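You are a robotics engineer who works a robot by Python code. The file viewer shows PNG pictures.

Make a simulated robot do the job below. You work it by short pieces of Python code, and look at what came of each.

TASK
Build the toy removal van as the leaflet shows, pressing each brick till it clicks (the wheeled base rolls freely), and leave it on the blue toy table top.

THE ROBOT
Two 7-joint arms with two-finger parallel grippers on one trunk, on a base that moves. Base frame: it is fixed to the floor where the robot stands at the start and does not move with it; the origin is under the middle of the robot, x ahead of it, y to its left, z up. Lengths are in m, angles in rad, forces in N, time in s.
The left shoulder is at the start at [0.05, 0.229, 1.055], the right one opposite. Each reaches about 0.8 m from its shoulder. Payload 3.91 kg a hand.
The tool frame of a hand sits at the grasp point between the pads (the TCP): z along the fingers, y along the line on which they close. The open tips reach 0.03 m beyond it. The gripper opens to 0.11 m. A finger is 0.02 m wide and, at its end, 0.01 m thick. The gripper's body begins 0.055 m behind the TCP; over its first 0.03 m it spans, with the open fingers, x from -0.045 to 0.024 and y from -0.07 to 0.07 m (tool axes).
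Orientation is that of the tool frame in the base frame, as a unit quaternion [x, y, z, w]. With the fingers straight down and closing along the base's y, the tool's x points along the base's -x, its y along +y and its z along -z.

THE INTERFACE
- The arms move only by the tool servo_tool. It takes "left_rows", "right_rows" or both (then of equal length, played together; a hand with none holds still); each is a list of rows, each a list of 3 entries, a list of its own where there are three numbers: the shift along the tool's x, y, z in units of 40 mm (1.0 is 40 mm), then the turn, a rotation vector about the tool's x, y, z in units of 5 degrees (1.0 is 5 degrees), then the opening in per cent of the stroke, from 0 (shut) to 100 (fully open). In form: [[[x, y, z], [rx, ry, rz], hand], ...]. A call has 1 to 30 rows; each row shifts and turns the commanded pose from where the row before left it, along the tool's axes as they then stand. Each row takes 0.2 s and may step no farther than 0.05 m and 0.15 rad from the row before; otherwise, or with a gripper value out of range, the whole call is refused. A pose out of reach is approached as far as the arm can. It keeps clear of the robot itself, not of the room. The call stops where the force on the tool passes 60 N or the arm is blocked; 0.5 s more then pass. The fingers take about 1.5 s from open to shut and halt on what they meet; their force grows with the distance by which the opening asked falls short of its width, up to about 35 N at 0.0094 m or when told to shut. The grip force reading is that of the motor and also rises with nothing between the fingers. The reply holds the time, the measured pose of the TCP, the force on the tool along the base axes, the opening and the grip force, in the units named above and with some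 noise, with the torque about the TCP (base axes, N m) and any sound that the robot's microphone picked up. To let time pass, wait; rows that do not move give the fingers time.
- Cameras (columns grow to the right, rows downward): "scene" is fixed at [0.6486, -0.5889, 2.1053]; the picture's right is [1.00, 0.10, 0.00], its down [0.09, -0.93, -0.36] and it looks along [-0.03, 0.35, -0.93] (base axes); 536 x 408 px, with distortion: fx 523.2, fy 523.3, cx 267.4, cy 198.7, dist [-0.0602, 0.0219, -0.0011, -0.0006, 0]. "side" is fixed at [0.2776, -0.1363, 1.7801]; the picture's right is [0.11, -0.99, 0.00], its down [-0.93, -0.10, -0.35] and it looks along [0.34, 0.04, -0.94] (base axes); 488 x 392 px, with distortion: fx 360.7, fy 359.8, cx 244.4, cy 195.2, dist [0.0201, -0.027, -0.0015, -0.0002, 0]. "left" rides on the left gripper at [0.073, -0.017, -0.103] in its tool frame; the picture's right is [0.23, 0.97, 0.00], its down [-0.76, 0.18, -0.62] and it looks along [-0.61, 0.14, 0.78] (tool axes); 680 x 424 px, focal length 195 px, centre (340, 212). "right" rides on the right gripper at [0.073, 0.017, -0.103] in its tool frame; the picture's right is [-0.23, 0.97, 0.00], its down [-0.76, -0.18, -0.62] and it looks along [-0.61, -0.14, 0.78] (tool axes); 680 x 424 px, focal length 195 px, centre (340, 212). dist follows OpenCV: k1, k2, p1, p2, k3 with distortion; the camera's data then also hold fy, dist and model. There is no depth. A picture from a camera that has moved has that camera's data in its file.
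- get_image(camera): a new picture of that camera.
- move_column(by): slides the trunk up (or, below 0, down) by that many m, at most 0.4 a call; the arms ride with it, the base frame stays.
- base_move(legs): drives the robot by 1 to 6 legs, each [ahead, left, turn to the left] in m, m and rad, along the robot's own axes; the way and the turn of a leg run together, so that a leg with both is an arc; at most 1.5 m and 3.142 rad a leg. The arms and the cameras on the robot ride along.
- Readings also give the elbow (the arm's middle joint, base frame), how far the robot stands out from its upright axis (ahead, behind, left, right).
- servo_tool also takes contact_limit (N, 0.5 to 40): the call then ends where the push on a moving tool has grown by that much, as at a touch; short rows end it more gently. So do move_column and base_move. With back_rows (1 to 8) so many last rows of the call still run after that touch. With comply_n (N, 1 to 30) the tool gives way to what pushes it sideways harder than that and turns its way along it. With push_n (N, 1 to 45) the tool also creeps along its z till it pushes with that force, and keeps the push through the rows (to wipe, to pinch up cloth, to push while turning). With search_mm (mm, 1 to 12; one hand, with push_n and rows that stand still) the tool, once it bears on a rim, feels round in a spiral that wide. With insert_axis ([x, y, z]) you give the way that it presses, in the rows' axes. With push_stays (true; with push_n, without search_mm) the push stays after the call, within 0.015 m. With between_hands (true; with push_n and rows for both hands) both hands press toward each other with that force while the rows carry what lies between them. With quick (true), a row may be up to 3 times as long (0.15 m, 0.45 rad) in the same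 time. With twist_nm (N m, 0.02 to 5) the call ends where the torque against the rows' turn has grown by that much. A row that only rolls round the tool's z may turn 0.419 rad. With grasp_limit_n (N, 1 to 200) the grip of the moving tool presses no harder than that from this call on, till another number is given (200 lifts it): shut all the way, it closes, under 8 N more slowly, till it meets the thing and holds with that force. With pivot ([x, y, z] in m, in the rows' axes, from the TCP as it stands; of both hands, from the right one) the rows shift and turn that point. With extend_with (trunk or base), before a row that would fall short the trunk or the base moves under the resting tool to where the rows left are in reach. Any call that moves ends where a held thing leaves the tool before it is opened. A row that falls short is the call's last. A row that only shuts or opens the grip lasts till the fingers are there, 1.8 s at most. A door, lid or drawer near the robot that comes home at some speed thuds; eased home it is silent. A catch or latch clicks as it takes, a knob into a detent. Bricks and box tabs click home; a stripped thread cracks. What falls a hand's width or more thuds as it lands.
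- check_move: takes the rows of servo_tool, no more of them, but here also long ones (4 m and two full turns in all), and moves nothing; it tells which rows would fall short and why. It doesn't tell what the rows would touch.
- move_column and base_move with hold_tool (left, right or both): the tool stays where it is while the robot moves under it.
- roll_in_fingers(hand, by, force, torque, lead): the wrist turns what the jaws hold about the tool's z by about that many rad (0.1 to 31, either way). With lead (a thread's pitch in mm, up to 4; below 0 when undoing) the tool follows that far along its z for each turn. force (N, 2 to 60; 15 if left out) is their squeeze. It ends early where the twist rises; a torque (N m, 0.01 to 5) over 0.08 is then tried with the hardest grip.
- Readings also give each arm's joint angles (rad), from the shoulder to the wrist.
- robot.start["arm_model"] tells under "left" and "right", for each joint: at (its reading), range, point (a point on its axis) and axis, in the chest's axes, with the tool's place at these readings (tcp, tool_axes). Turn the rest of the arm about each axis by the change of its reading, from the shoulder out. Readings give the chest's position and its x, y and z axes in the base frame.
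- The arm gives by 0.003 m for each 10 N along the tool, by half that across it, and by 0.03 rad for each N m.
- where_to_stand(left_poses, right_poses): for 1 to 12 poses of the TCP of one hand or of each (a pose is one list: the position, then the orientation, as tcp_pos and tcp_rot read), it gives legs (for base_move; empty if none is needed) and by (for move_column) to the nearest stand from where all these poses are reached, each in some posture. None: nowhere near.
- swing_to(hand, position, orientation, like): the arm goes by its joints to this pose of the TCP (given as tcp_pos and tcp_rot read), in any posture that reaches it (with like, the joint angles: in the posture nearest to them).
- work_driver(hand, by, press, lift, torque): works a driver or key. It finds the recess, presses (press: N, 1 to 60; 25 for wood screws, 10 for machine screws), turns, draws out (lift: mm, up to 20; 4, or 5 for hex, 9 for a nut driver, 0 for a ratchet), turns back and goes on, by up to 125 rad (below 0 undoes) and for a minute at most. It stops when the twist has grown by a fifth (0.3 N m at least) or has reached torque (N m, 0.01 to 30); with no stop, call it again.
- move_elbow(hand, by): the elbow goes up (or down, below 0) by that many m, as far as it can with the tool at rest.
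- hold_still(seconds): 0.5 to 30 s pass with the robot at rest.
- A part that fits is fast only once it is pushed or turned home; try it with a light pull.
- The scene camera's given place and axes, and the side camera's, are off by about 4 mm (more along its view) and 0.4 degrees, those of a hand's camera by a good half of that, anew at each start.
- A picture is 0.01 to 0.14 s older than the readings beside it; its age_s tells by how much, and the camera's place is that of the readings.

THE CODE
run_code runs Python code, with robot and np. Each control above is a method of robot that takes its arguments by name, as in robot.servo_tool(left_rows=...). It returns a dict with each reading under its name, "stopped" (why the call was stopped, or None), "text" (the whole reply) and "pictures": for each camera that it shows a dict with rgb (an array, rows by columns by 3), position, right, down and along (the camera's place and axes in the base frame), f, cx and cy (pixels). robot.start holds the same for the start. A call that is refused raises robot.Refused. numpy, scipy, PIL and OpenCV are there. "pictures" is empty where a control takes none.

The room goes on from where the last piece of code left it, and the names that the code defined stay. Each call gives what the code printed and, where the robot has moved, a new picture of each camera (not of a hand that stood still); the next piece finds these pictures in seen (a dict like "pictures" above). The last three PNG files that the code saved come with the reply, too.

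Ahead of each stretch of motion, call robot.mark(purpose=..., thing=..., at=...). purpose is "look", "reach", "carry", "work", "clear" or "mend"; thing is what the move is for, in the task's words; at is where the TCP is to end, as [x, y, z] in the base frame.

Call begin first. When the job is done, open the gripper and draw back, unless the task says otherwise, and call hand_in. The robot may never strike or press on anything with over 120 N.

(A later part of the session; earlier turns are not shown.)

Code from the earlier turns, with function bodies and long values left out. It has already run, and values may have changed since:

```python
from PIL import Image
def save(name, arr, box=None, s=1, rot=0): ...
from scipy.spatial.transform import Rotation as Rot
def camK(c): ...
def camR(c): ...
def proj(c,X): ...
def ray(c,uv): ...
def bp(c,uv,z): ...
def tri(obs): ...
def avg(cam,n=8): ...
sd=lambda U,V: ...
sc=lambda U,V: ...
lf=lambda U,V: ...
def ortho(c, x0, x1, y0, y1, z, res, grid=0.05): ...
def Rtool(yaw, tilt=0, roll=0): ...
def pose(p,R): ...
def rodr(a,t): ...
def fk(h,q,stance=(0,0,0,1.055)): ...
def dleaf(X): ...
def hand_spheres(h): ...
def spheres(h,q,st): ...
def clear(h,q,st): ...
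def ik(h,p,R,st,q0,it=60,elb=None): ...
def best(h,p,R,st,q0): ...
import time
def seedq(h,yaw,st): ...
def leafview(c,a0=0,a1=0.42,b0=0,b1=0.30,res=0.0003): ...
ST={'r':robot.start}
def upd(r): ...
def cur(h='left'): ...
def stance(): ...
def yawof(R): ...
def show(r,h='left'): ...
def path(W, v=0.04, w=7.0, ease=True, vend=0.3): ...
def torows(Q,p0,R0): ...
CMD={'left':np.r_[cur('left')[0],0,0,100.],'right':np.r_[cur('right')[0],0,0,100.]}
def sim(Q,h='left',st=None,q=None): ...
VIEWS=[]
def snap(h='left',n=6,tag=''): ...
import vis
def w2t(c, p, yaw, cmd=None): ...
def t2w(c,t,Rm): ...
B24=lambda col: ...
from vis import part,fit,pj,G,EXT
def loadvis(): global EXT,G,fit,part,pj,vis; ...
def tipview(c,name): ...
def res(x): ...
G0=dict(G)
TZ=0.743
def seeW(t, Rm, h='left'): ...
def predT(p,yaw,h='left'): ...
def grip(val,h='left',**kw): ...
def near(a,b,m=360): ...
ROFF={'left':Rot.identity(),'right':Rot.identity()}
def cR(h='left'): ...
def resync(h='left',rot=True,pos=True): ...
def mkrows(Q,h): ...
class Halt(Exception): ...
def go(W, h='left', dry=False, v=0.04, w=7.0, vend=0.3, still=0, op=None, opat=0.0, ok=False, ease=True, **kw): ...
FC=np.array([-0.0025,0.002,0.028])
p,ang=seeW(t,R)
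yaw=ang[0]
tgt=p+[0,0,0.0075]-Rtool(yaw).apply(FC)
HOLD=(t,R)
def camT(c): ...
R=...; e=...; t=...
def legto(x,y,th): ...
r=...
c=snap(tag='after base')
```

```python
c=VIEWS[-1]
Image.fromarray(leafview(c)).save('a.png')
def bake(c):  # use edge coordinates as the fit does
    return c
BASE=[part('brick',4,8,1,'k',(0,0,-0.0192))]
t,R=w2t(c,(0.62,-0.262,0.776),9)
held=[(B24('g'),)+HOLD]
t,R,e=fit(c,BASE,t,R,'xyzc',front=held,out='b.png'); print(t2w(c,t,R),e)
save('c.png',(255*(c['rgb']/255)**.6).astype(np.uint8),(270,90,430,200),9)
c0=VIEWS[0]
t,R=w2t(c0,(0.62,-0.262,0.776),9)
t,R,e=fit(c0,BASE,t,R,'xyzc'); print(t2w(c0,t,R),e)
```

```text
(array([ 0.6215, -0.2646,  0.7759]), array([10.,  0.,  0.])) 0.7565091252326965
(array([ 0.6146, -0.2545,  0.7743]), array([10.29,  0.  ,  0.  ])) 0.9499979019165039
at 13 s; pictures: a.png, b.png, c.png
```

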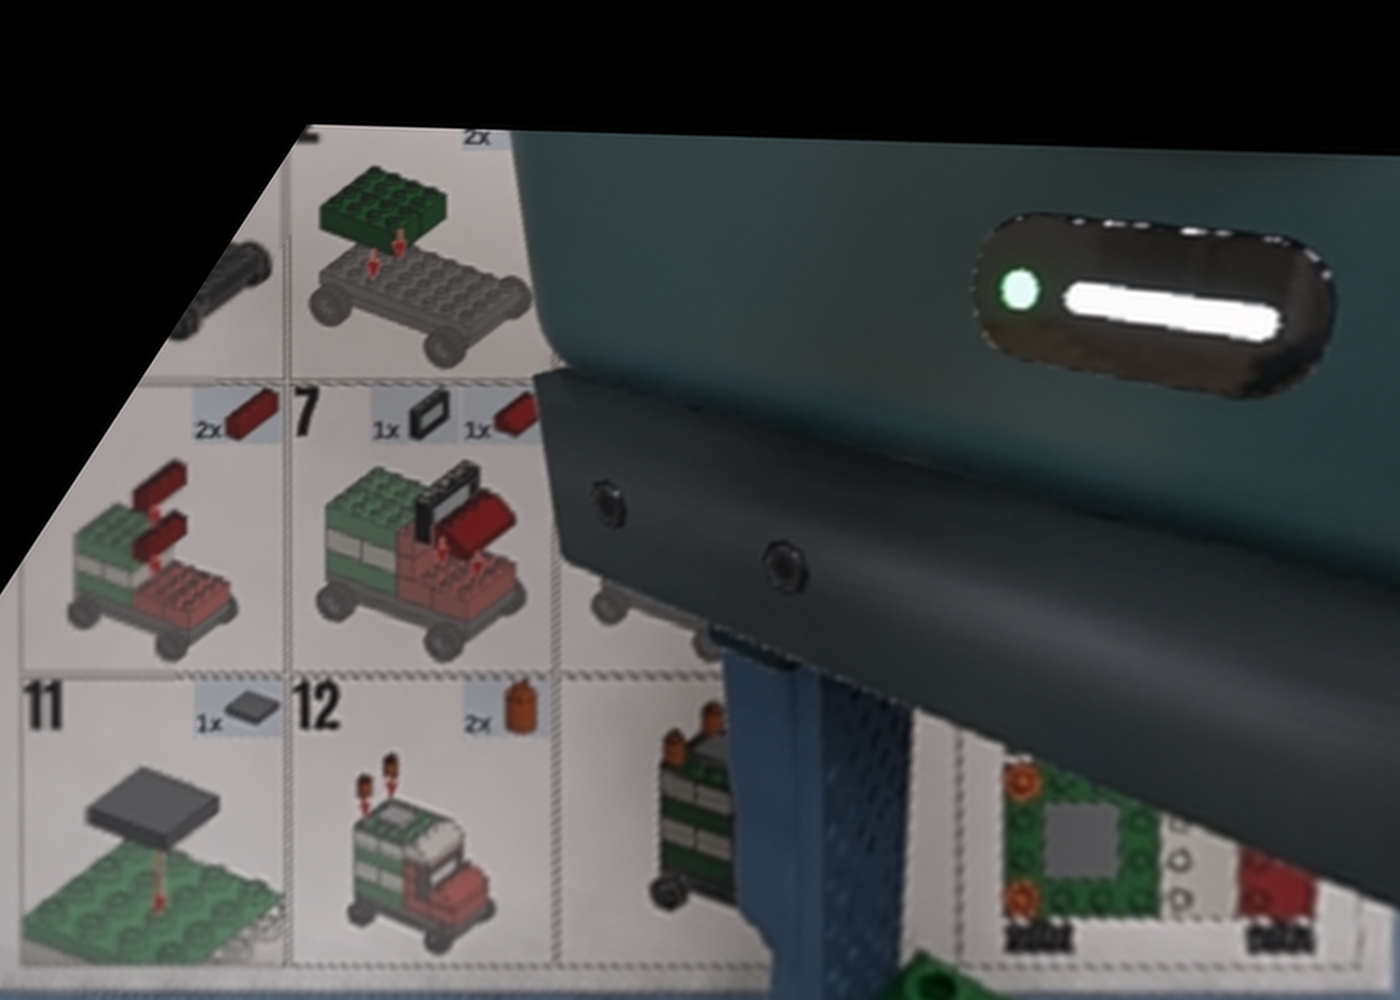

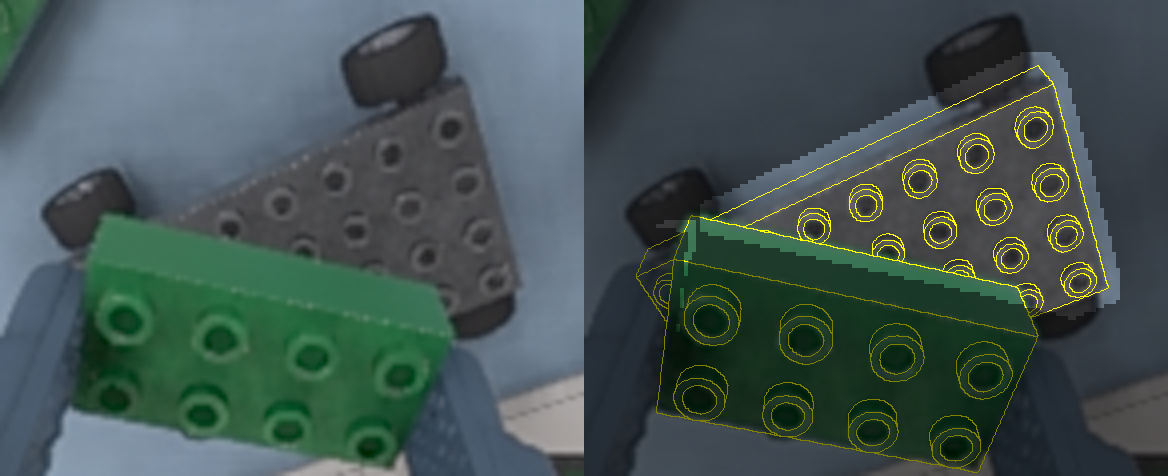

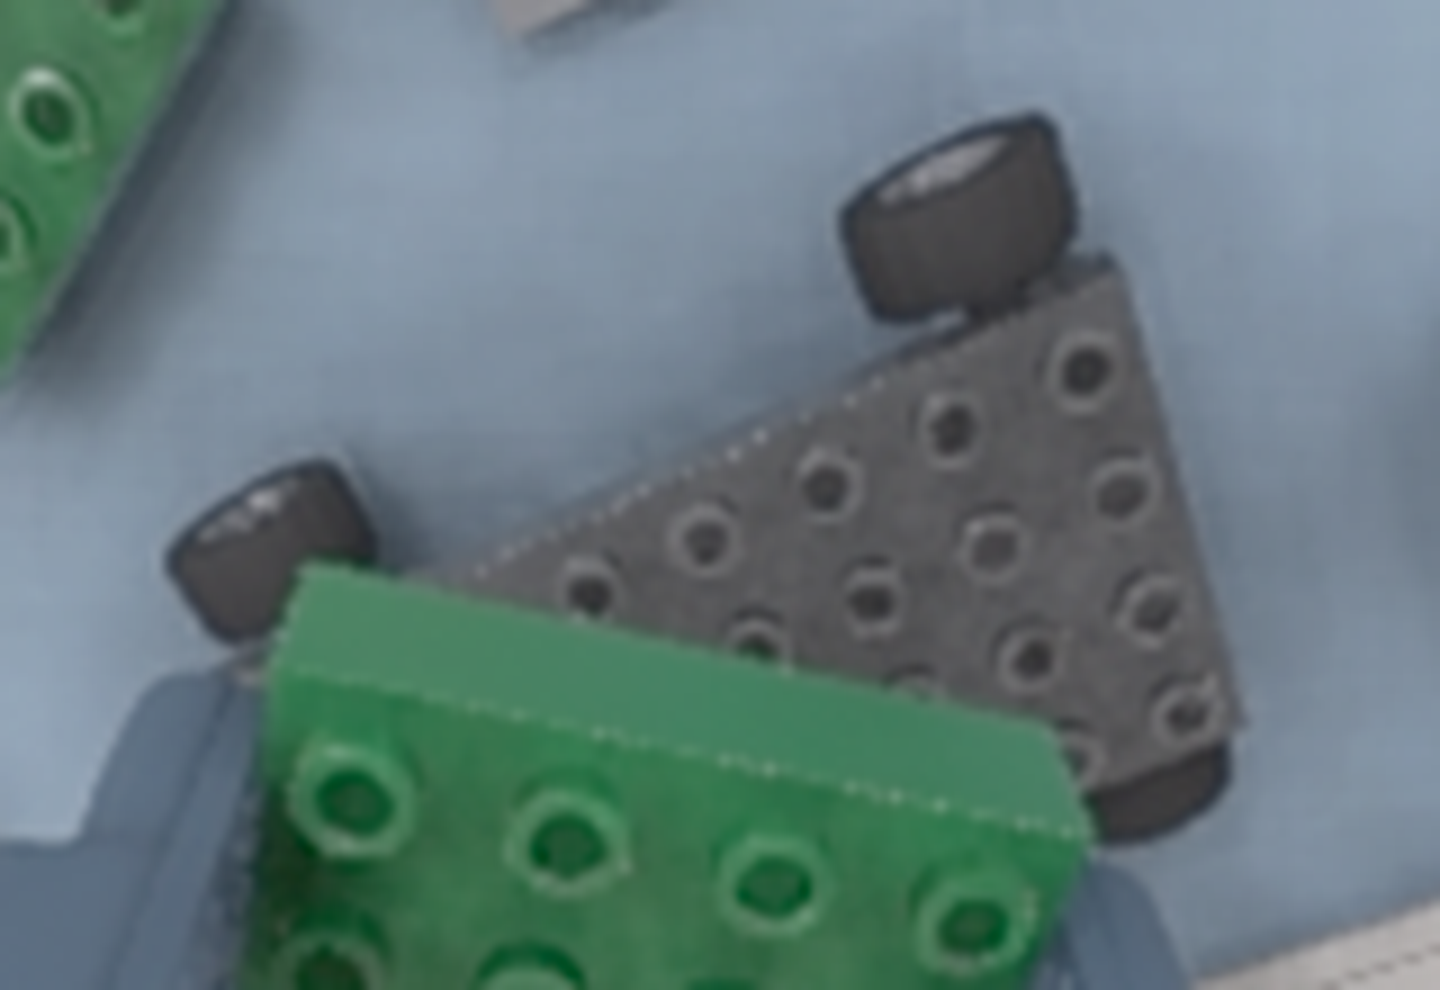

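```python
PP=0.016; HH=0.0192
VAN=[part('brick',4,8,0.5,'k',(0,0,-0.0096))]+[part('mask',0.95,2.1,1.6,'m',(sx*0.0425,sy*0.048,-0.033)) for sx in(-1,1) for sy in(-1,1)]
VP=[np.array([0.6215,-0.2646,0.776]),10.0]
def Rz(a): return Rot.from_euler('z',a,degrees=True)
def tcp_for(at,rot,dz,hold,h='left'):
    # TCP position and yaw that put the held part at its place on the van, dz above its seat
    t,R=hold; yaw_in=(Rtool(0)*Rot.from_matrix(R)).as_euler('ZYX',degrees=True)[0]
    yaw=VP[1]+rot-yaw_in
    return VP[0]+Rz(VP[1]).apply(np.array(at))+[0,0,dz]-Rtool(yaw).apply(t),yaw
def measure(hp,hold,at,rot,h='left',c=None,dof='xyzc',hdof='xyzc',tag='',coarse=True):
    global VP
    c=c or snap(h,tag=tag)
    tv,Rv=predT(VP[0],VP[1],h)
    th,Rh=hold
    if hp:
        th,Rh,e1=fit(c,hp,th,Rh,hdof,back=[(VAN,tv,Rv)],out='a.png',coarse=False)
    tv,Rv,e2=fit(c,VAN,tv,Rv,dof,front=[(hp,th,Rh)] if hp else [],out='b.png',coarse=coarse)
    p,ang=seeW(tv,Rv,h); print('van',np.round(p,4),np.round(ang,2),'moved',np.round((p-VP[0])*1000,2),'e %.2f'%e2); VP=[p,ang[0]]
    if hp:
        rel=Rv.T@(th-tv)-np.array(at); a=Rot.from_matrix(Rv.T@Rh).as_euler('ZYX',degrees=True); a[0]=near(a[0],rot)-rot
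        print('held',np.round(th*1000,2),'e %.2f'%e1,' off its seat (van axes, mm)',np.round(rel*1000,2),'angles',np.round(a,2))
    return th,Rh
hp=B24('g'); hold=(HOLD[0].copy(),(Rtool(0).inv()*Rz(0.25)).as_matrix()); at=(PP,2*PP,0); rot=0
p,yaw=tcp_for(at,rot,0.013,hold); print(p,yaw)
W=[(*(p+[0,0,0.02]),yaw),(*p,yaw)]
go(W,dry=True)
robot.mark(purpose='carry',thing='green 2x4 brick',at=list(p))
go(W)
hold=measure(hp,hold,at,rot,tag='G1 over van')
```

```text
[ 0.6302737  -0.23265386  0.8238388 ] 9.750000000000016
8 rows; model (np.float64(0.08), 8, np.float64(0.0), array([ 1.29,  0.42, -1.65,  1.45, -1.8 ,  1.35, -1.46]))
every row is in reach
t 15.2 p [ 0.6321 -0.2338  0.8233] yaw 9.64 z [-0.002  -0.0002] F [0.0, 0.1, 0.2] T [0.04, 0.01, -0.02] w 0.0623 g 34.8 elb [0.5946, 0.0554, 1.0827] q [1.292, 0.412, -1.649, 1.445, -1.803, 1.354, -1.47] stop None
   >> left joints allow a turn about the tool's z of: [1.571, -4.887]
   >> stops so far: 1, the hardest at 107 N
   err mm [ 1.83 -1.15 -0.54] rot [-0.01  0.11 -0.11]
Traceback (most recent call last):
  File "code23", line 30, in <module>
    hold=measure(hp,hold,at,rot,tag='G1 over van')
  File "code23", line 17, in measure
    th,Rh,e1=fit(c,hp,th,Rh,hdof,back=[(VAN,tv,Rv)],out='a.png',coarse=False)
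             ~~~^^^^^^^^^^^^^^^^^^^^^^^^^^^^^^^^^^^^^^^^^^^^^^^^^^^^^^^^^^^^^
TypeError: 'float' object cannot be interpreted as an integer
at 15 s; pictures: scene, left, side
```

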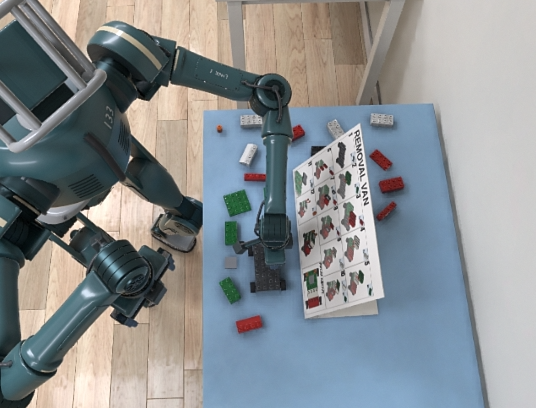

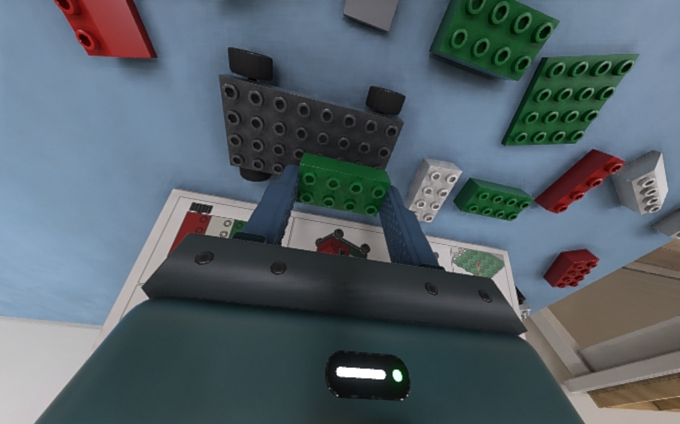

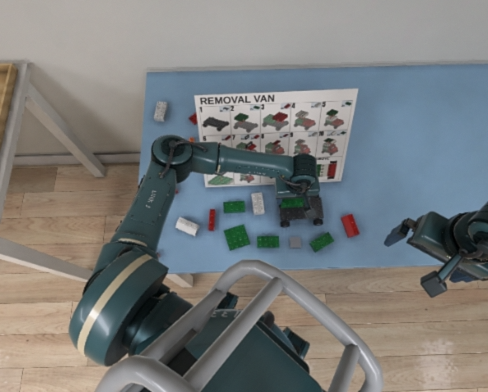

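```python
s=open('vis.py').read()
s=s.replace("for i in range(p['nx']) for j in range(p['ny'])]","for i in range(int(p['nx'])) for j in range(int(p['ny']))]")
open('vis.py','w').write(s); loadvis(); G.update(G0)
c=VIEWS[-1]
hold=measure(hp,hold,at,rot,c=c)
tv,Rv=predT(*VP)
t2,R2,e=fit(c,VAN,tv,Rv,'xyzabc',front=[(hp,)+hold],coarse=False); print(seeW(t2,R2),e)
t2,R2,e=fit(c,VAN,t2,R2,'xyzabc',front=[(hp,)+hold],coarse=False,extra=('rs','ri','hs','gap','blur'),out='c.png'); print(seeW(t2,R2),e,G); G.update(G0)
t2,R2,e=fit(c,hp,*hold,'xyzc',back=[(VAN,tv,Rv)],coarse=False,extra=('rs','ri','hs','gap','blur','H')); print(t2,e,G); G.update(G0)
```

```text
van [ 0.6195 -0.2612  0.7756] [10.23  0.    0.  ] moved [-2.03  3.37 -0.44] e 0.64
held [-1.35  1.95 34.75] e 0.55  off its seat (van axes, mm) [ 1.08 -3.85 13.53] angles [-0.27  0.    0.  ]
(array([ 0.61949684, -0.26122936,  0.77566486]), array([10.25673329, -0.64328303,  0.08955336])) 0.6344305276870728
(array([ 0.61945778, -0.26122885,  0.77627556]), array([10.2748682 , -0.62684787,  0.13301284])) 0.6134065389633179 {'P': 0.016, 'H': 0.0192, 'rs': np.float64(0.004558073898878568), 'ri': np.float64(0.002858472249046319), 'hs': np.float64(0.0037054232036006973), 'gap': np.float64(0.0007047667324497213), 'blur': np.float64(0.5519975637217354), 'f': 194.7, 'gam': 1.3}
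[-0.00112662  0.00191117  0.03439715] 0.48815667629241943 {'P': 0.016, 'H': np.float64(0.01954765413368299), 'rs': np.float64(0.004483064999257438), 'ri': np.float64(0.0029355963929569087), 'hs': np.float64(0.0038616037351463985), 'gap': np.float64(0.0006807717480965766), 'blur': np.float64(0.6260669158312733), 'f': 194.7, 'gam': 1.3}
at 15 s; pictures: a.png, b.png, c.png
```

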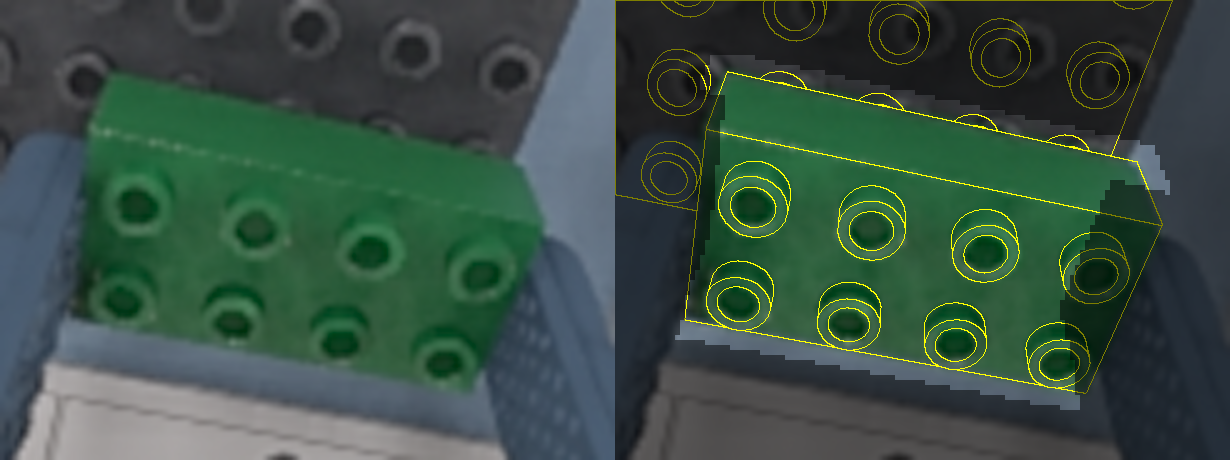

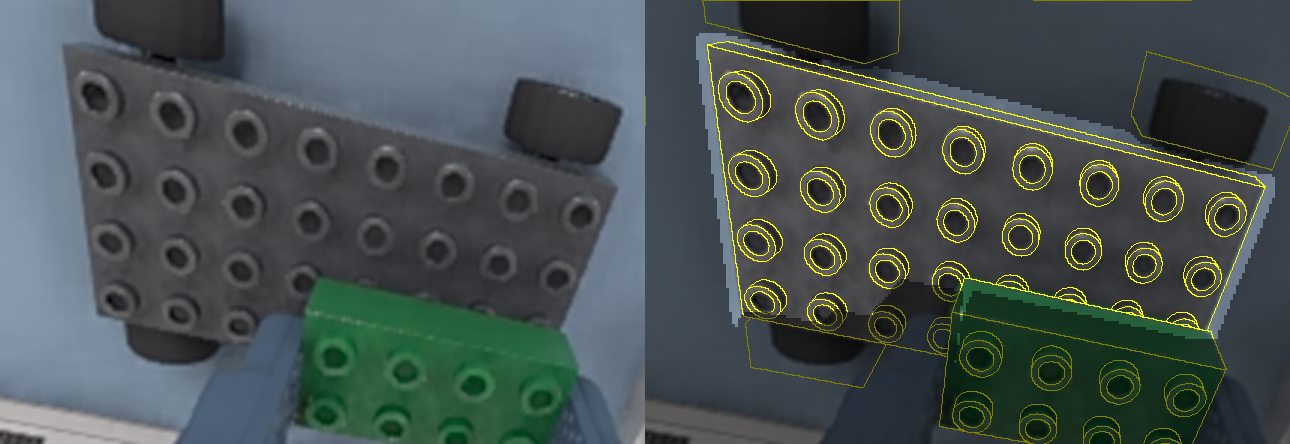

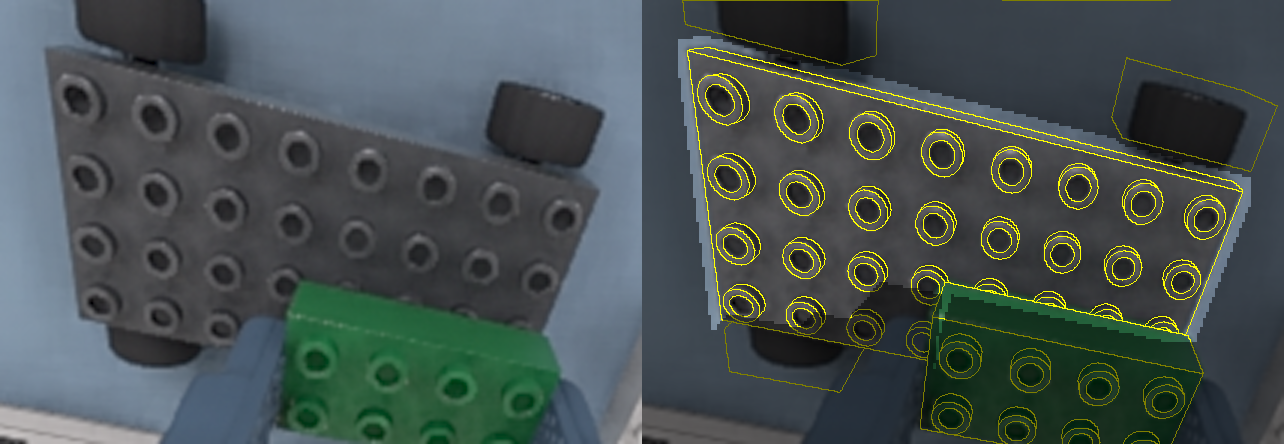

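```python
G.update(gap=0.00055,hs=0.004,ri=0.0029,blur=0.58); G0=dict(G)
MOD={'G':B24('g'),'W':B24('w'),'R':B24('r'),'gp':[part('brick',4,4,0.5,'g')],'r':[part('brick',1,4,1,'r')]}
PW={'G2':(0.611,-0.068,9),'G3':(0.518,-0.177,7.5),'G4':(0.531,-0.33,33),'W1':(0.628,-0.137,100),'gp':(0.522,-0.086,25),'r1':(0.565,-0.008,93),'W4':(0.533,0.173,98.5),'R1':(0.657,0.138,122)}
RES=[]
for vi,names in [(0,['G3','G2','gp','W4','r1','R1','W1']),(6,['G3','G2','G4','W1']),(7,['G2','gp','W1','r1'])]:
    c=VIEWS[vi]; print(c['tag'])
    for nm in names:
        x,y,yaw=PW[nm]; m=MOD.get(nm) or MOD[nm[0]]
        t,R=w2t(c,(x,y,TZ),yaw)
        t,R,e=fit(c,m,t,R,'xyzc',it=4); a=t2w(c,t,R)
        t2,R2,e2=fit(c,m,t,R,'xyzabc',it=4,coarse=False)
        up=R2[:,2]; up0=R[:,2]
        RES.append((vi,nm,t,R)); print('  ',nm,a,round(e,2),np.round(t,3),'tilt in tool',np.round(np.degrees(up-up0)[:2],2))
```

```text
start
   G3 (array([ 0.518 , -0.1735,  0.7446]), array([7.49, 0.  , 0.  ])) 0.56 [ 0.015 -0.334  0.249] tilt in tool [ 0.28 -0.47]
   G2 (array([ 0.613 , -0.0634,  0.7458]), array([9.78, 0.  , 0.  ])) 0.4 [-0.08  -0.223  0.248] tilt in tool [ 0.1  -1.56]
   gp (array([ 0.5249, -0.0865,  0.7361]), array([24.47,  0.  ,  0.  ])) 0.54 [ 0.009 -0.247  0.258] tilt in tool [ 0.2  -0.01]
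   W4 (array([0.5327, 0.1732, 0.7511]), array([98.44,  0.  ,  0.  ])) 0.54 [0.001 0.013 0.243] tilt in tool [-0.86  1.47]
   r1 (array([ 0.5658, -0.0035,  0.745 ]), array([94.63,  0.  ,  0.  ])) 0.37 [-0.032 -0.164  0.249] tilt in tool [0.61 0.27]
   R1 (array([0.6559, 0.141 , 0.748 ]), array([125.62,   0.  ,   0.  ])) 0.57 [-0.122 -0.019  0.246] tilt in tool [ 5.2  -2.21]
   W1 (array([ 0.6269, -0.1272,  0.7528]), array([103.02,   0.  ,   0.  ])) 0.76 [-0.094 -0.287  0.241] tilt in tool [-0.41 -0.6 ]
after base
   G3 (array([ 0.5158, -0.1786,  0.7455]), array([7.85, 0.  , 0.  ])) 0.66 [0.106 0.045 0.142] tilt in tool [ 1.76 -0.41]
   G2 (array([ 0.6112, -0.0677,  0.7443]), array([10.06,  0.  ,  0.  ])) 0.36 [0.075 0.188 0.143] tilt in tool [ 0.68 -0.36]
   G4 (array([ 0.5316, -0.3238,  0.7619]), array([35.28,  0.  ,  0.  ])) 0.91 [ 0.024 -0.076  0.126] tilt in tool [ 1.35 -5.9 ]
   W1 (array([ 0.6269, -0.1402,  0.7499]), array([103.32,   0.  ,   0.  ])) 0.56 [0.027 0.131 0.138] tilt in tool [-0.42  0.93]
G1 over van
   G2 (array([ 0.6104, -0.0665,  0.7447]), array([10.,  0.,  0.])) 0.47 [-0.007  0.169  0.079] tilt in tool [0.31 0.15]
   gp (array([ 0.5207, -0.0839,  0.7401]), array([24.82,  0.  ,  0.  ])) 0.54 [0.085 0.166 0.083] tilt in tool [ 0.13 -0.09]
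   W1 (array([ 0.6246, -0.1429,  0.753 ]), array([102.97,   0.  ,   0.  ])) 0.88 [-0.008  0.091  0.07 ] tilt in tool [1.04 1.58]
   r1 (array([ 0.5629, -0.0055,  0.7441]), array([95.35,  0.  ,  0.  ])) 0.54 [0.03  0.237 0.079] tilt in tool [ 0.62 -1.06]
at 15 s; pictures: none, as the robot has not moved
```

```python
s=open('vis.py').read()
s=s.replace("    b0=G['blur']\n","    b0=G['blur']; g0=G['gap']; nuis=[] if 'gap' in extra or not fg else ['gap']; extra=list(extra)+nuis\n")
s=s.replace("mask=None,coarse=True)","mask=None,coarse=True,fg=True)")
s=s.replace("        for k in list(dof)+list(extra):\n            d=","        ks=list(dof)+([] if ex else list(extra))\n        for k in ks:\n            d=")
s=s.replace("zip(list(dof)+list(extra),steps,dx)","zip(ks,steps,dx)")
s=s.replace("                if not ex: G[k]+=d*x\n","                G[k]+=d*x\n                if k=='gap': G[k]=float(np.clip(G[k],-3e-4,9e-4))\n")
s=s.replace("    return t,R,float(","    G['lastgap']=G['gap']\n    if nuis: G['gap']=g0\n    return t,R,float(")
s=s.replace("def pj(X","Rc=Rot.from_euler('y',0.4,degrees=True).as_matrix(); EXT['left'][1]=EXT['left'][1]@Rc.T\ndef pj(X")
open('vis.py','w').write(s); loadvis(); G0.update(gam=1.8,gap=0.0004,hs=0.0037); G.update(G0)
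print(vis.Rc@np.array([0.007,0,-1]))
FC=EXT['left'][0]+vis.Rc@(np.array([-0.0025,0.002,0.028])-EXT['left'][0]); print(FC)
MOD['gp']=[part('brick',4,4,1/3,'g')]
VAN[0]=part('brick',4,8,1/3,'k',(0,0,-0.0064))
hold=(EXT['left'][0]+vis.Rc@(hold[0]-EXT['left'][0]),hold[1])
hold=measure(hp,hold,at,rot,c=VIEWS[-1]); print(G['lastgap'])
p,yaw=tcp_for(at,rot,0.0055,hold); print(p,yaw,CMD['left'])
robot.mark(purpose='carry',thing='green 2x4 brick',at=list(p))
go([(*p,yaw)],v=0.004,contact_limit=4,ease=False)
hold=measure(hp,hold,at,rot,tag='G1 low',coarse=False)
```

```text
[ 1.8569117e-05  0.0000000e+00 -1.0000245e+00]
[-0.00158362  0.002       0.02852389]
van [ 0.6184 -0.2614  0.7758] [10.25  0.    0.  ] moved [-1.06 -0.17  0.24] e 0.67
held [-0.15  1.91 34.31] e 0.51  off its seat (van axes, mm) [ 0.96 -3.91 13.73] angles [-0.25  0.    0.  ]
0.000677233545430931
[ 0.62864458 -0.22897322  0.81560949] 10.004714556386952 [ 0.6302737  -0.23265386  0.8238388   9.75        0.          0.        ]
t 16.1 p [ 0.6303 -0.2296  0.8151] yaw 9.98 z [-0.0043  0.0036] F [0.2, -0.2, -0.5] T [0.01, 0.0, -0.01] w 0.0623 g 35.2 elb [0.5916, 0.0578, 1.0799] q [1.276, 0.421, -1.656, 1.452, -1.815, 1.34, -1.461] stop None
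   >> left joints allow a turn about the tool's z of: [1.571, -4.887]
   >> stops so far: 1, the hardest at 107 N
   err mm [ 1.66 -0.63 -0.51] rot [ 0.21  0.25 -0.02]
van [ 0.6184 -0.2618  0.7759] [10.12  0.    0.  ] moved [ 0.   -0.35  0.1 ] e 0.66
held [-0.11  1.89 34.24] e 0.47  off its seat (van axes, mm) [-0.05  0.36  5.47] angles [0.13 0.   0.  ]
at 16 s; pictures: scene, left, side, a.png, b.png
```

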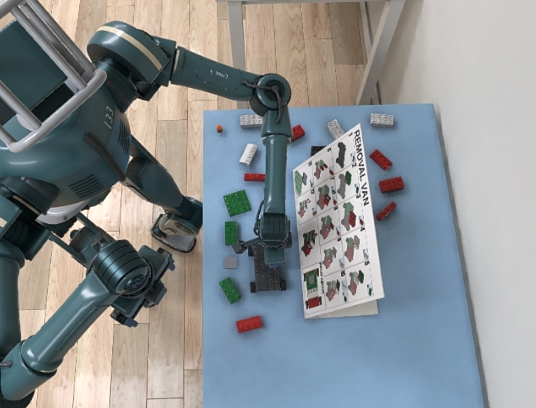

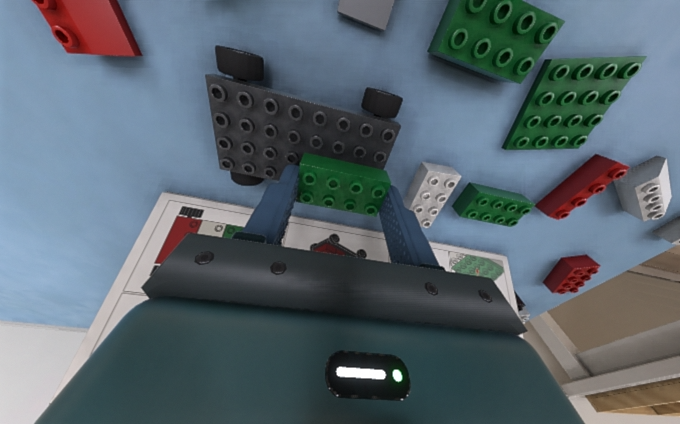

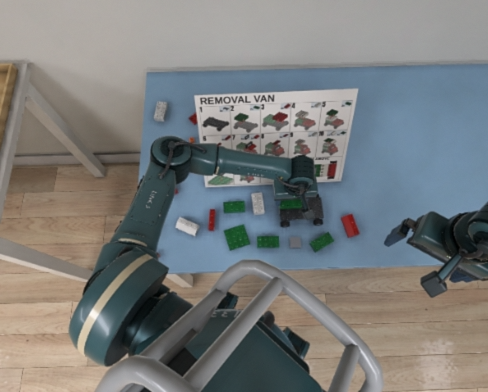

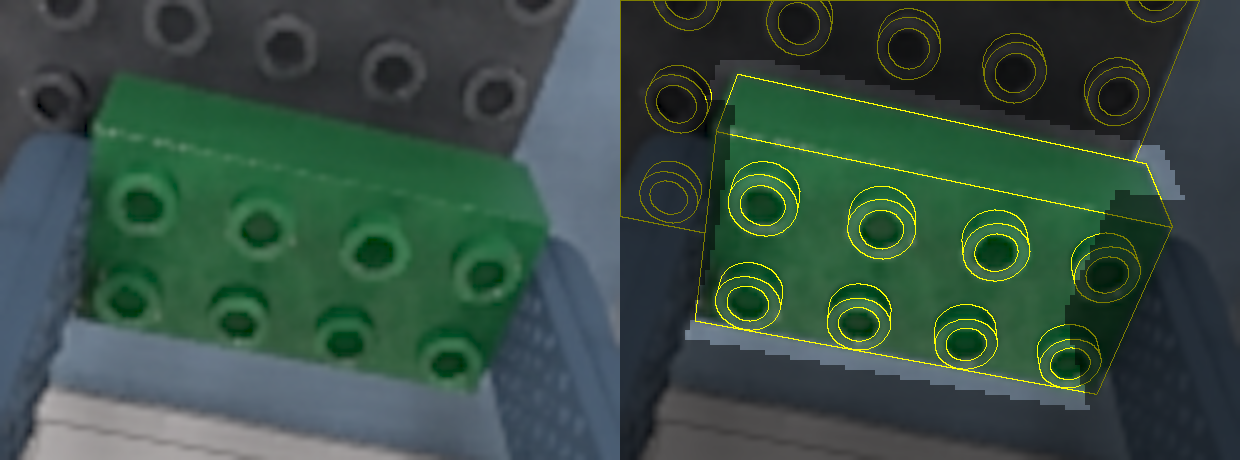

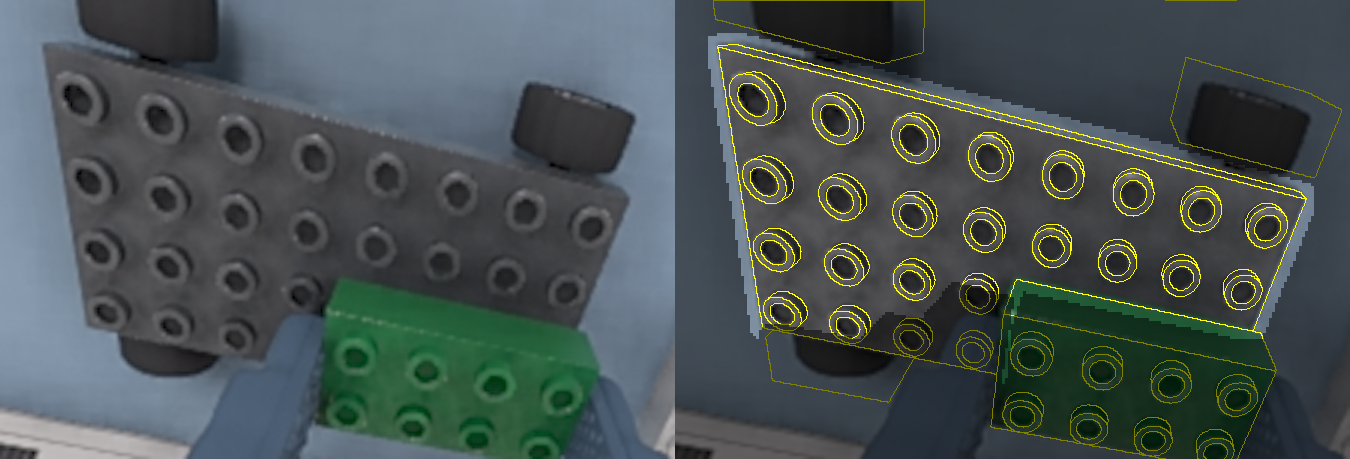

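```python
p,yaw=tcp_for(at,rot,0.004,hold); p2,_=tcp_for(at,rot,-0.002,hold)
robot.mark(purpose='work',thing='green 2x4 brick',at=list(p2))
CM0=CMD['left'].copy(); rd0=cur()[0]
r=go([(*p,yaw),(*p2,yaw)],v=0.001,contact_limit=8,ease=False,ok=True)
print('moved by readings',np.round((cur()[0]-rd0)*1000,2))
h2=measure(hp,hold,at,rot,tag='G1 touch',coarse=False)
```

```text
t 18.2 p [ 0.6303 -0.2307  0.8149] yaw 9.98 z [-0.0043  0.0036] F [-0.9, 0.0, 1.3] T [-0.03, -0.01, -0.01] w 0.0623 g 35.2 elb [0.5941, 0.0603, 1.0772] q [1.276, 0.419, -1.656, 1.45, -1.817, 1.339, -1.459] stop stopped in row 8 (left hand): the force on the tool changed by as much as was asked; the commanded pose now lies on the row's line, as far along as the tool got
   >> left joints allow a turn about the tool's z of: [1.571, -4.887]
   >> stops so far: 1, the hardest at 107 N
   >> stopped in row 8 (left hand): the force on the tool changed by as much as was asked; the commanded pose now lies on the row's line, as far along as the tool got
   err mm [ 1.54 -1.38  6.76] rot [0.21 0.25 0.11]
moved by readings [ 0.  -1.1 -0.2]
van [ 0.6187 -0.2624  0.7756] [10.24  0.    0.  ] moved [ 0.27 -0.66 -0.32] e 0.98
held [-0.07  1.88 34.17] e 0.50  off its seat (van axes, mm) [ 1.03 -0.83  5.15] angles [-0.02  0.21  0.25]
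at 18 s; pictures: scene, side, a.png, b.png
```

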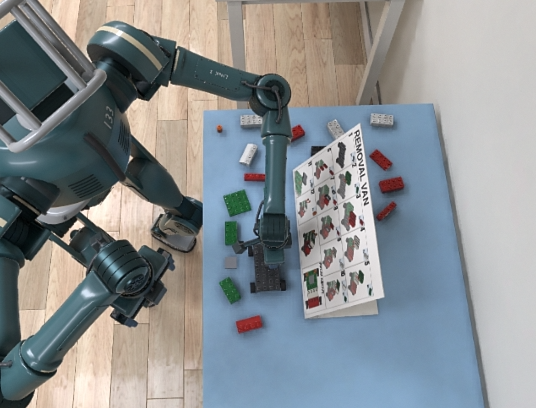

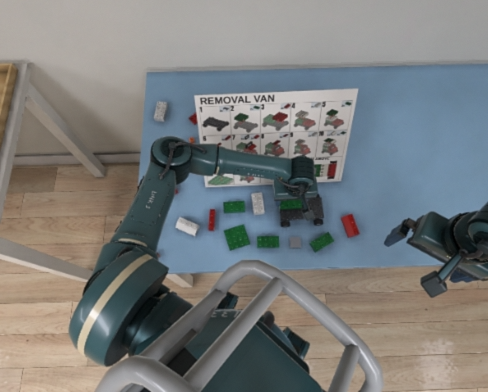

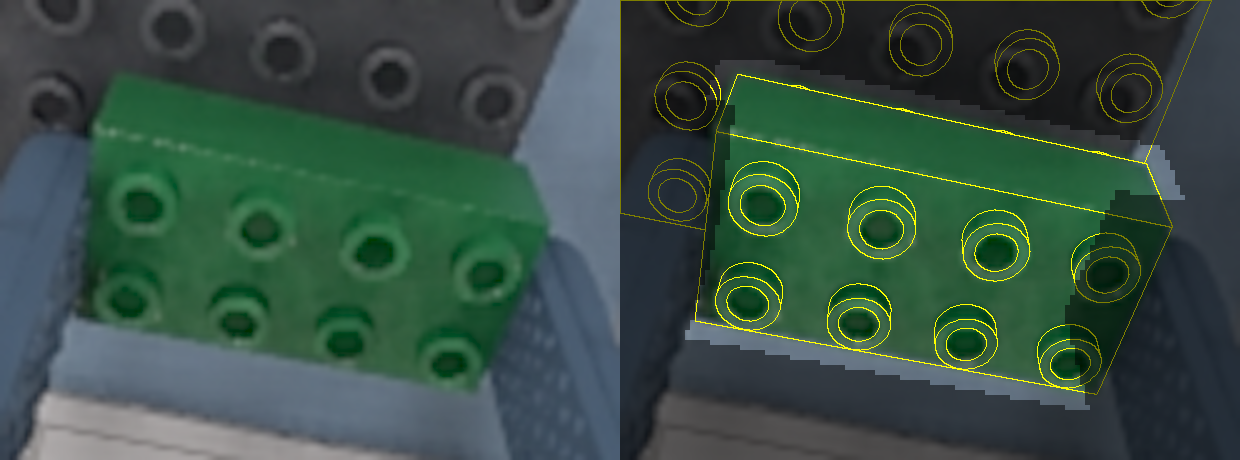

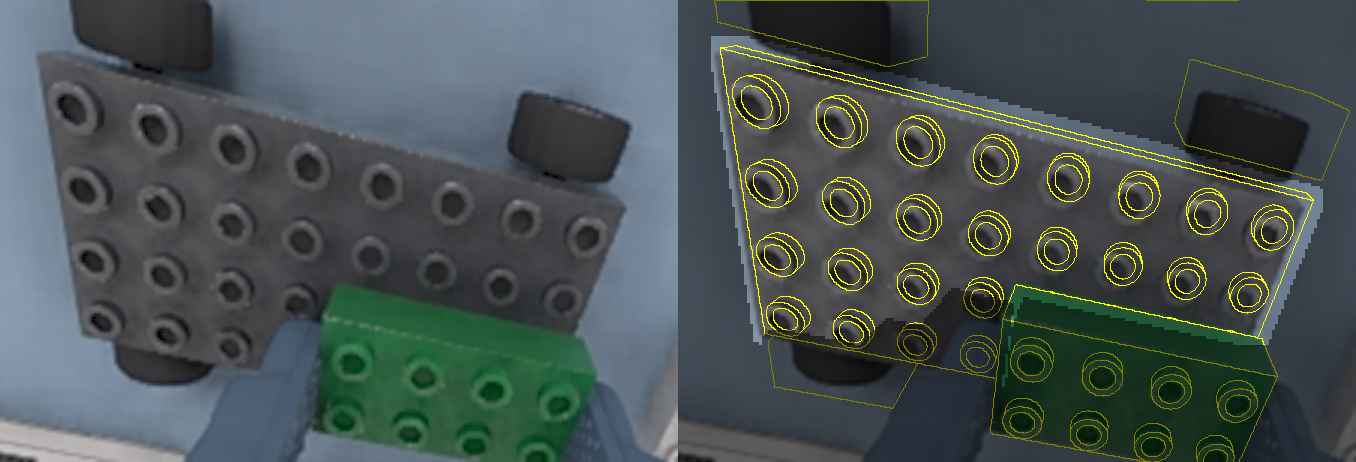

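```python
h2=measure(hp,hold,at,rot,c=VIEWS[-1])
h2=measure(hp,hold,at,rot,c=VIEWS[-1],coarse=False)
for c in VIEWS[-3:]: print(c['tag'],c['tcp'],np.round(camT(c)[0],4))
print(r['text'])
```

```text
van [ 0.6183 -0.2636  0.7761] [10.48  0.    0.  ] moved [-0.34 -1.2   0.55] e 0.97
held [-0.07  1.88 34.17] e 0.49  off its seat (van axes, mm) [1.71 0.22 4.6 ] angles [-0.26  0.21  0.25]
van [ 0.6203 -0.2634  0.7757] [10.41  0.    0.  ] moved [ 1.93  0.17 -0.41] e 0.75
held [-0.08  1.88 34.19] e 0.47  off its seat (van axes, mm) [-0.25  0.42  4.99] angles [-0.2   0.21  0.25]
G1 over van [ 0.6321 -0.2338  0.8233] [ 0.6336 -0.2342  0.8234]
G1 low [ 0.6303 -0.2296  0.8151] [ 0.6321 -0.2317  0.8157]
G1 touch [ 0.6303 -0.2307  0.8149] [ 0.6318 -0.2318  0.8156]
time: 18.2
left_tcp_pos: [0.6303, -0.2307, 0.8149]
left_tcp_rot: [-0.087, 0.996, 0.002, -0.002]
left_wrist_force: [-0.9, 0.0, 1.3]
left_torque: [-0.03, -0.01, -0.01]
left_width: 0.0623
left_grip_force: 35.2
left_joint angles: [1.276, 0.419, -1.656, 1.45, -1.817, 1.339, -1.459]
left_elbow: [0.5941, 0.0603, 1.0772]
right_tcp_pos: [0.4197, -0.4282, 1.1804]
right_tcp_rot: [0.216, 0.976, -0.001, 0.0]
right_wrist_force: [-0.6, 0.1, -0.3]
right_torque: [-0.02, 0.02, -0.01]
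right_width: 0.11
right_grip_force: 0.0
right_joint angles: [1.845, 0.756, -1.213, 1.892, -1.176, 2.007, -1.88]
right_elbow: [0.2246, -0.6149, 1.2351]
left joints allow a turn about the tool's z of: [1.571, -4.887]
trunk travel left (down, up): [-0.385, 0.118]
robot x, y, heading: [0.1523, -0.1081, -0.434]
stands out: [0.536, 0.295, 0.4, 0.496]
chest position: [0.1533, -0.1096, 1.1646]
chest axes: [[0.9067, -0.4217, 0.0001], [0.4217, 0.9067, 0.0], [-0.0001, 0.0, 1.0]]
stops so far: 1, the hardest at 107 N
stopped in row 8 (left hand): the force on the tool changed by as much as was asked; the commanded pose now lies on the row's line, as far along as the tool got
at 18 s; pictures: a.png, b.png
```

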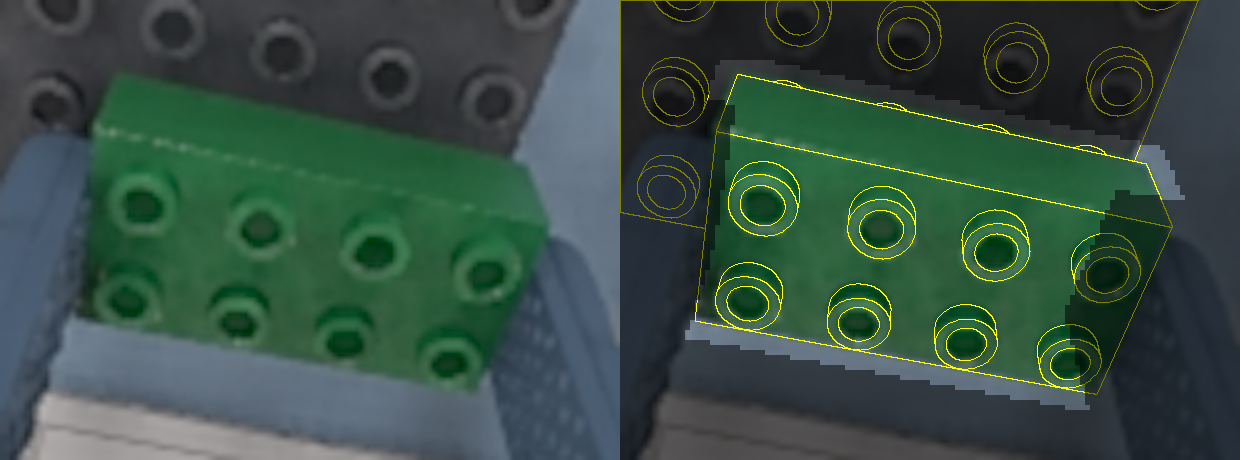

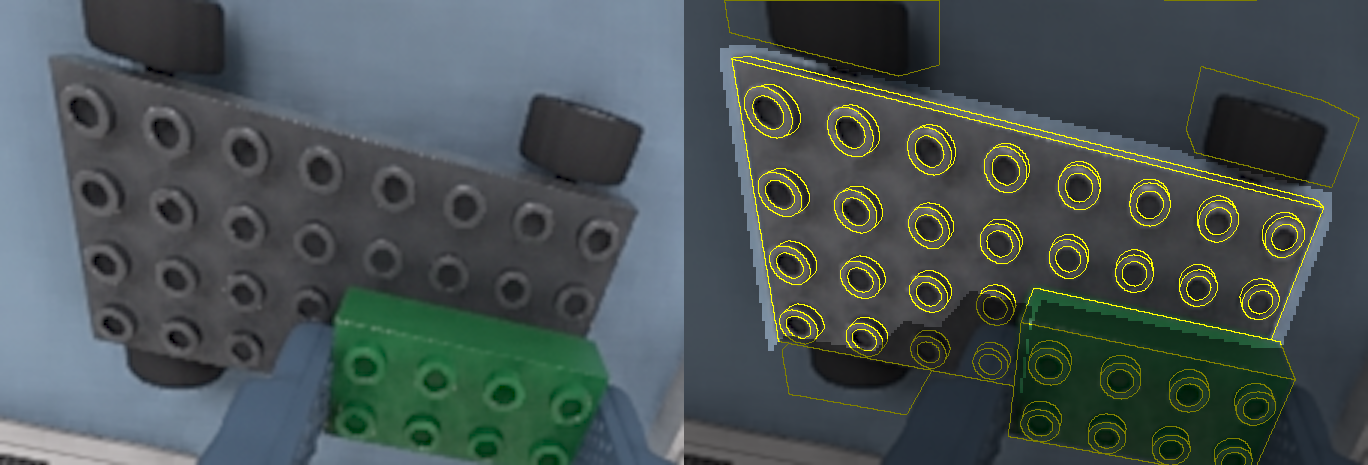

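```python
s=open('vis.py').read()
a=s.index("    sched=");b=s.index("    for n,ex in enumerate(sched)")
s=s[:a]+'''    if coarse:
        for rep in range(2):
            lab=render([(parts,t,R)],roi,ids,h); K=len(ids); Hh,Ww=I0.shape[:2]
            idx=((np.arange(Hh*SS)//SS)[:,None]*Ww+(np.arange(Ww*SS)//SS)[None,:])*K+lab
            A=cv2.GaussianBlur((np.bincount(idx.ravel(),minlength=Hh*Ww*K).reshape(Hh,Ww,K)/SS**2).astype(np.float32),(0,0),0.9)
            n=int(coarse) if coarse>1 else 7
            if rep: n=2
            m=(cv2.dilate((A[...,2:].sum(2)>0.3).astype(np.uint8),np.ones((3,3)),iterations=3)>0)&(A[...,1]<0.05)
            ok=gm.copy()
            if front: ok&=cv2.dilate(render(list(front),roi,{'bg':0,'mask':1},h)[SS//2::SS,SS//2::SS],np.ones((5,5)))==0
            Ig=cv2.GaussianBlur((I0/255)**(1/G['gam']),(0,0),0.7)
            okf=ok.astype(np.float32)[...,None]
            Ig=Ig-0.8*cv2.GaussianBlur(Ig*okf,(0,0),4)/(cv2.GaussianBlur(okf,(0,0),4)[...,None]+1e-4); Ah=A-0.8*cv2.GaussianBlur(A,(0,0),4)
            yy,xx=np.nonzero(m); sc={}
            for dy in range(-n,n+1):
                for dx in range(-n,n+1):
                    y2=yy+dy;x2=xx+dx; k=(y2>=0)&(y2<Hh)&(x2>=0)&(x2<Ww); k[k]=ok[y2[k],x2[k]]
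                    a=Ah[yy[k],xx[k]]; b=Ig[y2[k],x2[k]]
                    cc=np.linalg.solve(a.T@a+1e-3*np.eye(K),a.T@b); sc[dx,dy]=((b-a@cc)**2).sum()/((b-b.mean(0))**2).sum()
            sh=np.array(min(sc,key=sc.get),float)
            X0=t+R@cen; Jp=np.array([(pj(X0+R[:,i]*1e-3,h)-pj(X0,h))[0]/1e-3 for i in (0,1)]).T
            t=t+R[:,:2]@np.linalg.solve(Jp,sh)
            if not sh.any(): break
    sched=([1.2,0.8] if coarse else [])+[0]*it
'''+s[b:]
s=s.replace("it=8,","it=12,").replace("<0.08: break","<0.12: break")
open('vis.py','w').write(s); loadvis(); G.update(G0)
def resync(h='left',rot=True,pos=True):
    p,R=cur(h)
    if pos: CMD[h][:3]=p
    if rot:
        CMD[h][3]=near(yawof(R),CMD[h][3]); ROFF[h]=R*Rtool(*CMD[h][3:5]).inv()
def press(n=30,search=2,h='left',rows=3,**kw):
    p0=cur(h)[0]
    if search: kw['search_mm']=search
    r=upd(robot.servo_tool(**{h+'_rows':[[[0,0,0],[0,0,0],float(CMD[h][5])]]*rows},push_n=n,**kw)); show(r,h)
    d=cur(h)[0]-p0; print('   moved mm',np.round(d*1000,2),r.get(h+'_mean force')); CMD[h][:3]+=d
    return r
t0=time.time(); h2=measure(hp,hold,at,rot,c=VIEWS[-1]); print(time.time()-t0)
robot.mark(purpose='work',thing='green 2x4 brick',at=list(cur()[0]-[0,0,0.005]))
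r=press(30,2)
h2=measure(hp,hold,at,rot,tag='G1 pressed')
```

```text
van [ 0.6206 -0.2635  0.7757] [10.01  0.    0.  ] moved [ 0.33 -0.04 -0.01] e 0.66
held [-0.1   1.88 34.22] e 0.47  off its seat (van axes, mm) [-0.78  0.63  4.97] angles [0.2  0.21 0.25]
5.9516074657440186
t 22.5 p [ 0.6324 -0.2349  0.81  ] yaw 9.87 z [-0.0018 -0.0022] F [1.5, -0.3, 0.7] T [0.05, -0.02, -0.02] w 0.0623 g 34.7 elb [0.5922, 0.0525, 1.0753] q [1.269, 0.405, -1.658, 1.422, -1.819, 1.33, -1.477] stop stopped in row 3 (left hand): it sank and bears again, or is held from two sides; the commanded pose is now the measured one
   >> left joints allow a turn about the tool's z of: [1.396, -4.887]
   >> the left tool went since the first touch: [0.0029, -0.0035, -0.0041]
   >> heard: click
   >> stops so far: 1, the hardest at 107 N
   >> stopped in row 3 (left hand): it sank and bears again, or is held from two sides; the commanded pose is now the measured one
   moved mm [ 2.1 -4.2 -4.9] [-0.59, -0.27, 9.81]
van [ 0.6222 -0.267   0.7749] [10.22  0.    0.  ] moved [ 1.59 -3.56 -0.78] e 0.66
held [-0.29  1.9  34.43] e 0.55  off its seat (van axes, mm) [-0.08 -0.13  0.64] angles [-0.06  0.21  0.25]
at 23 s; pictures: scene, left, side, a.png, b.png
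```

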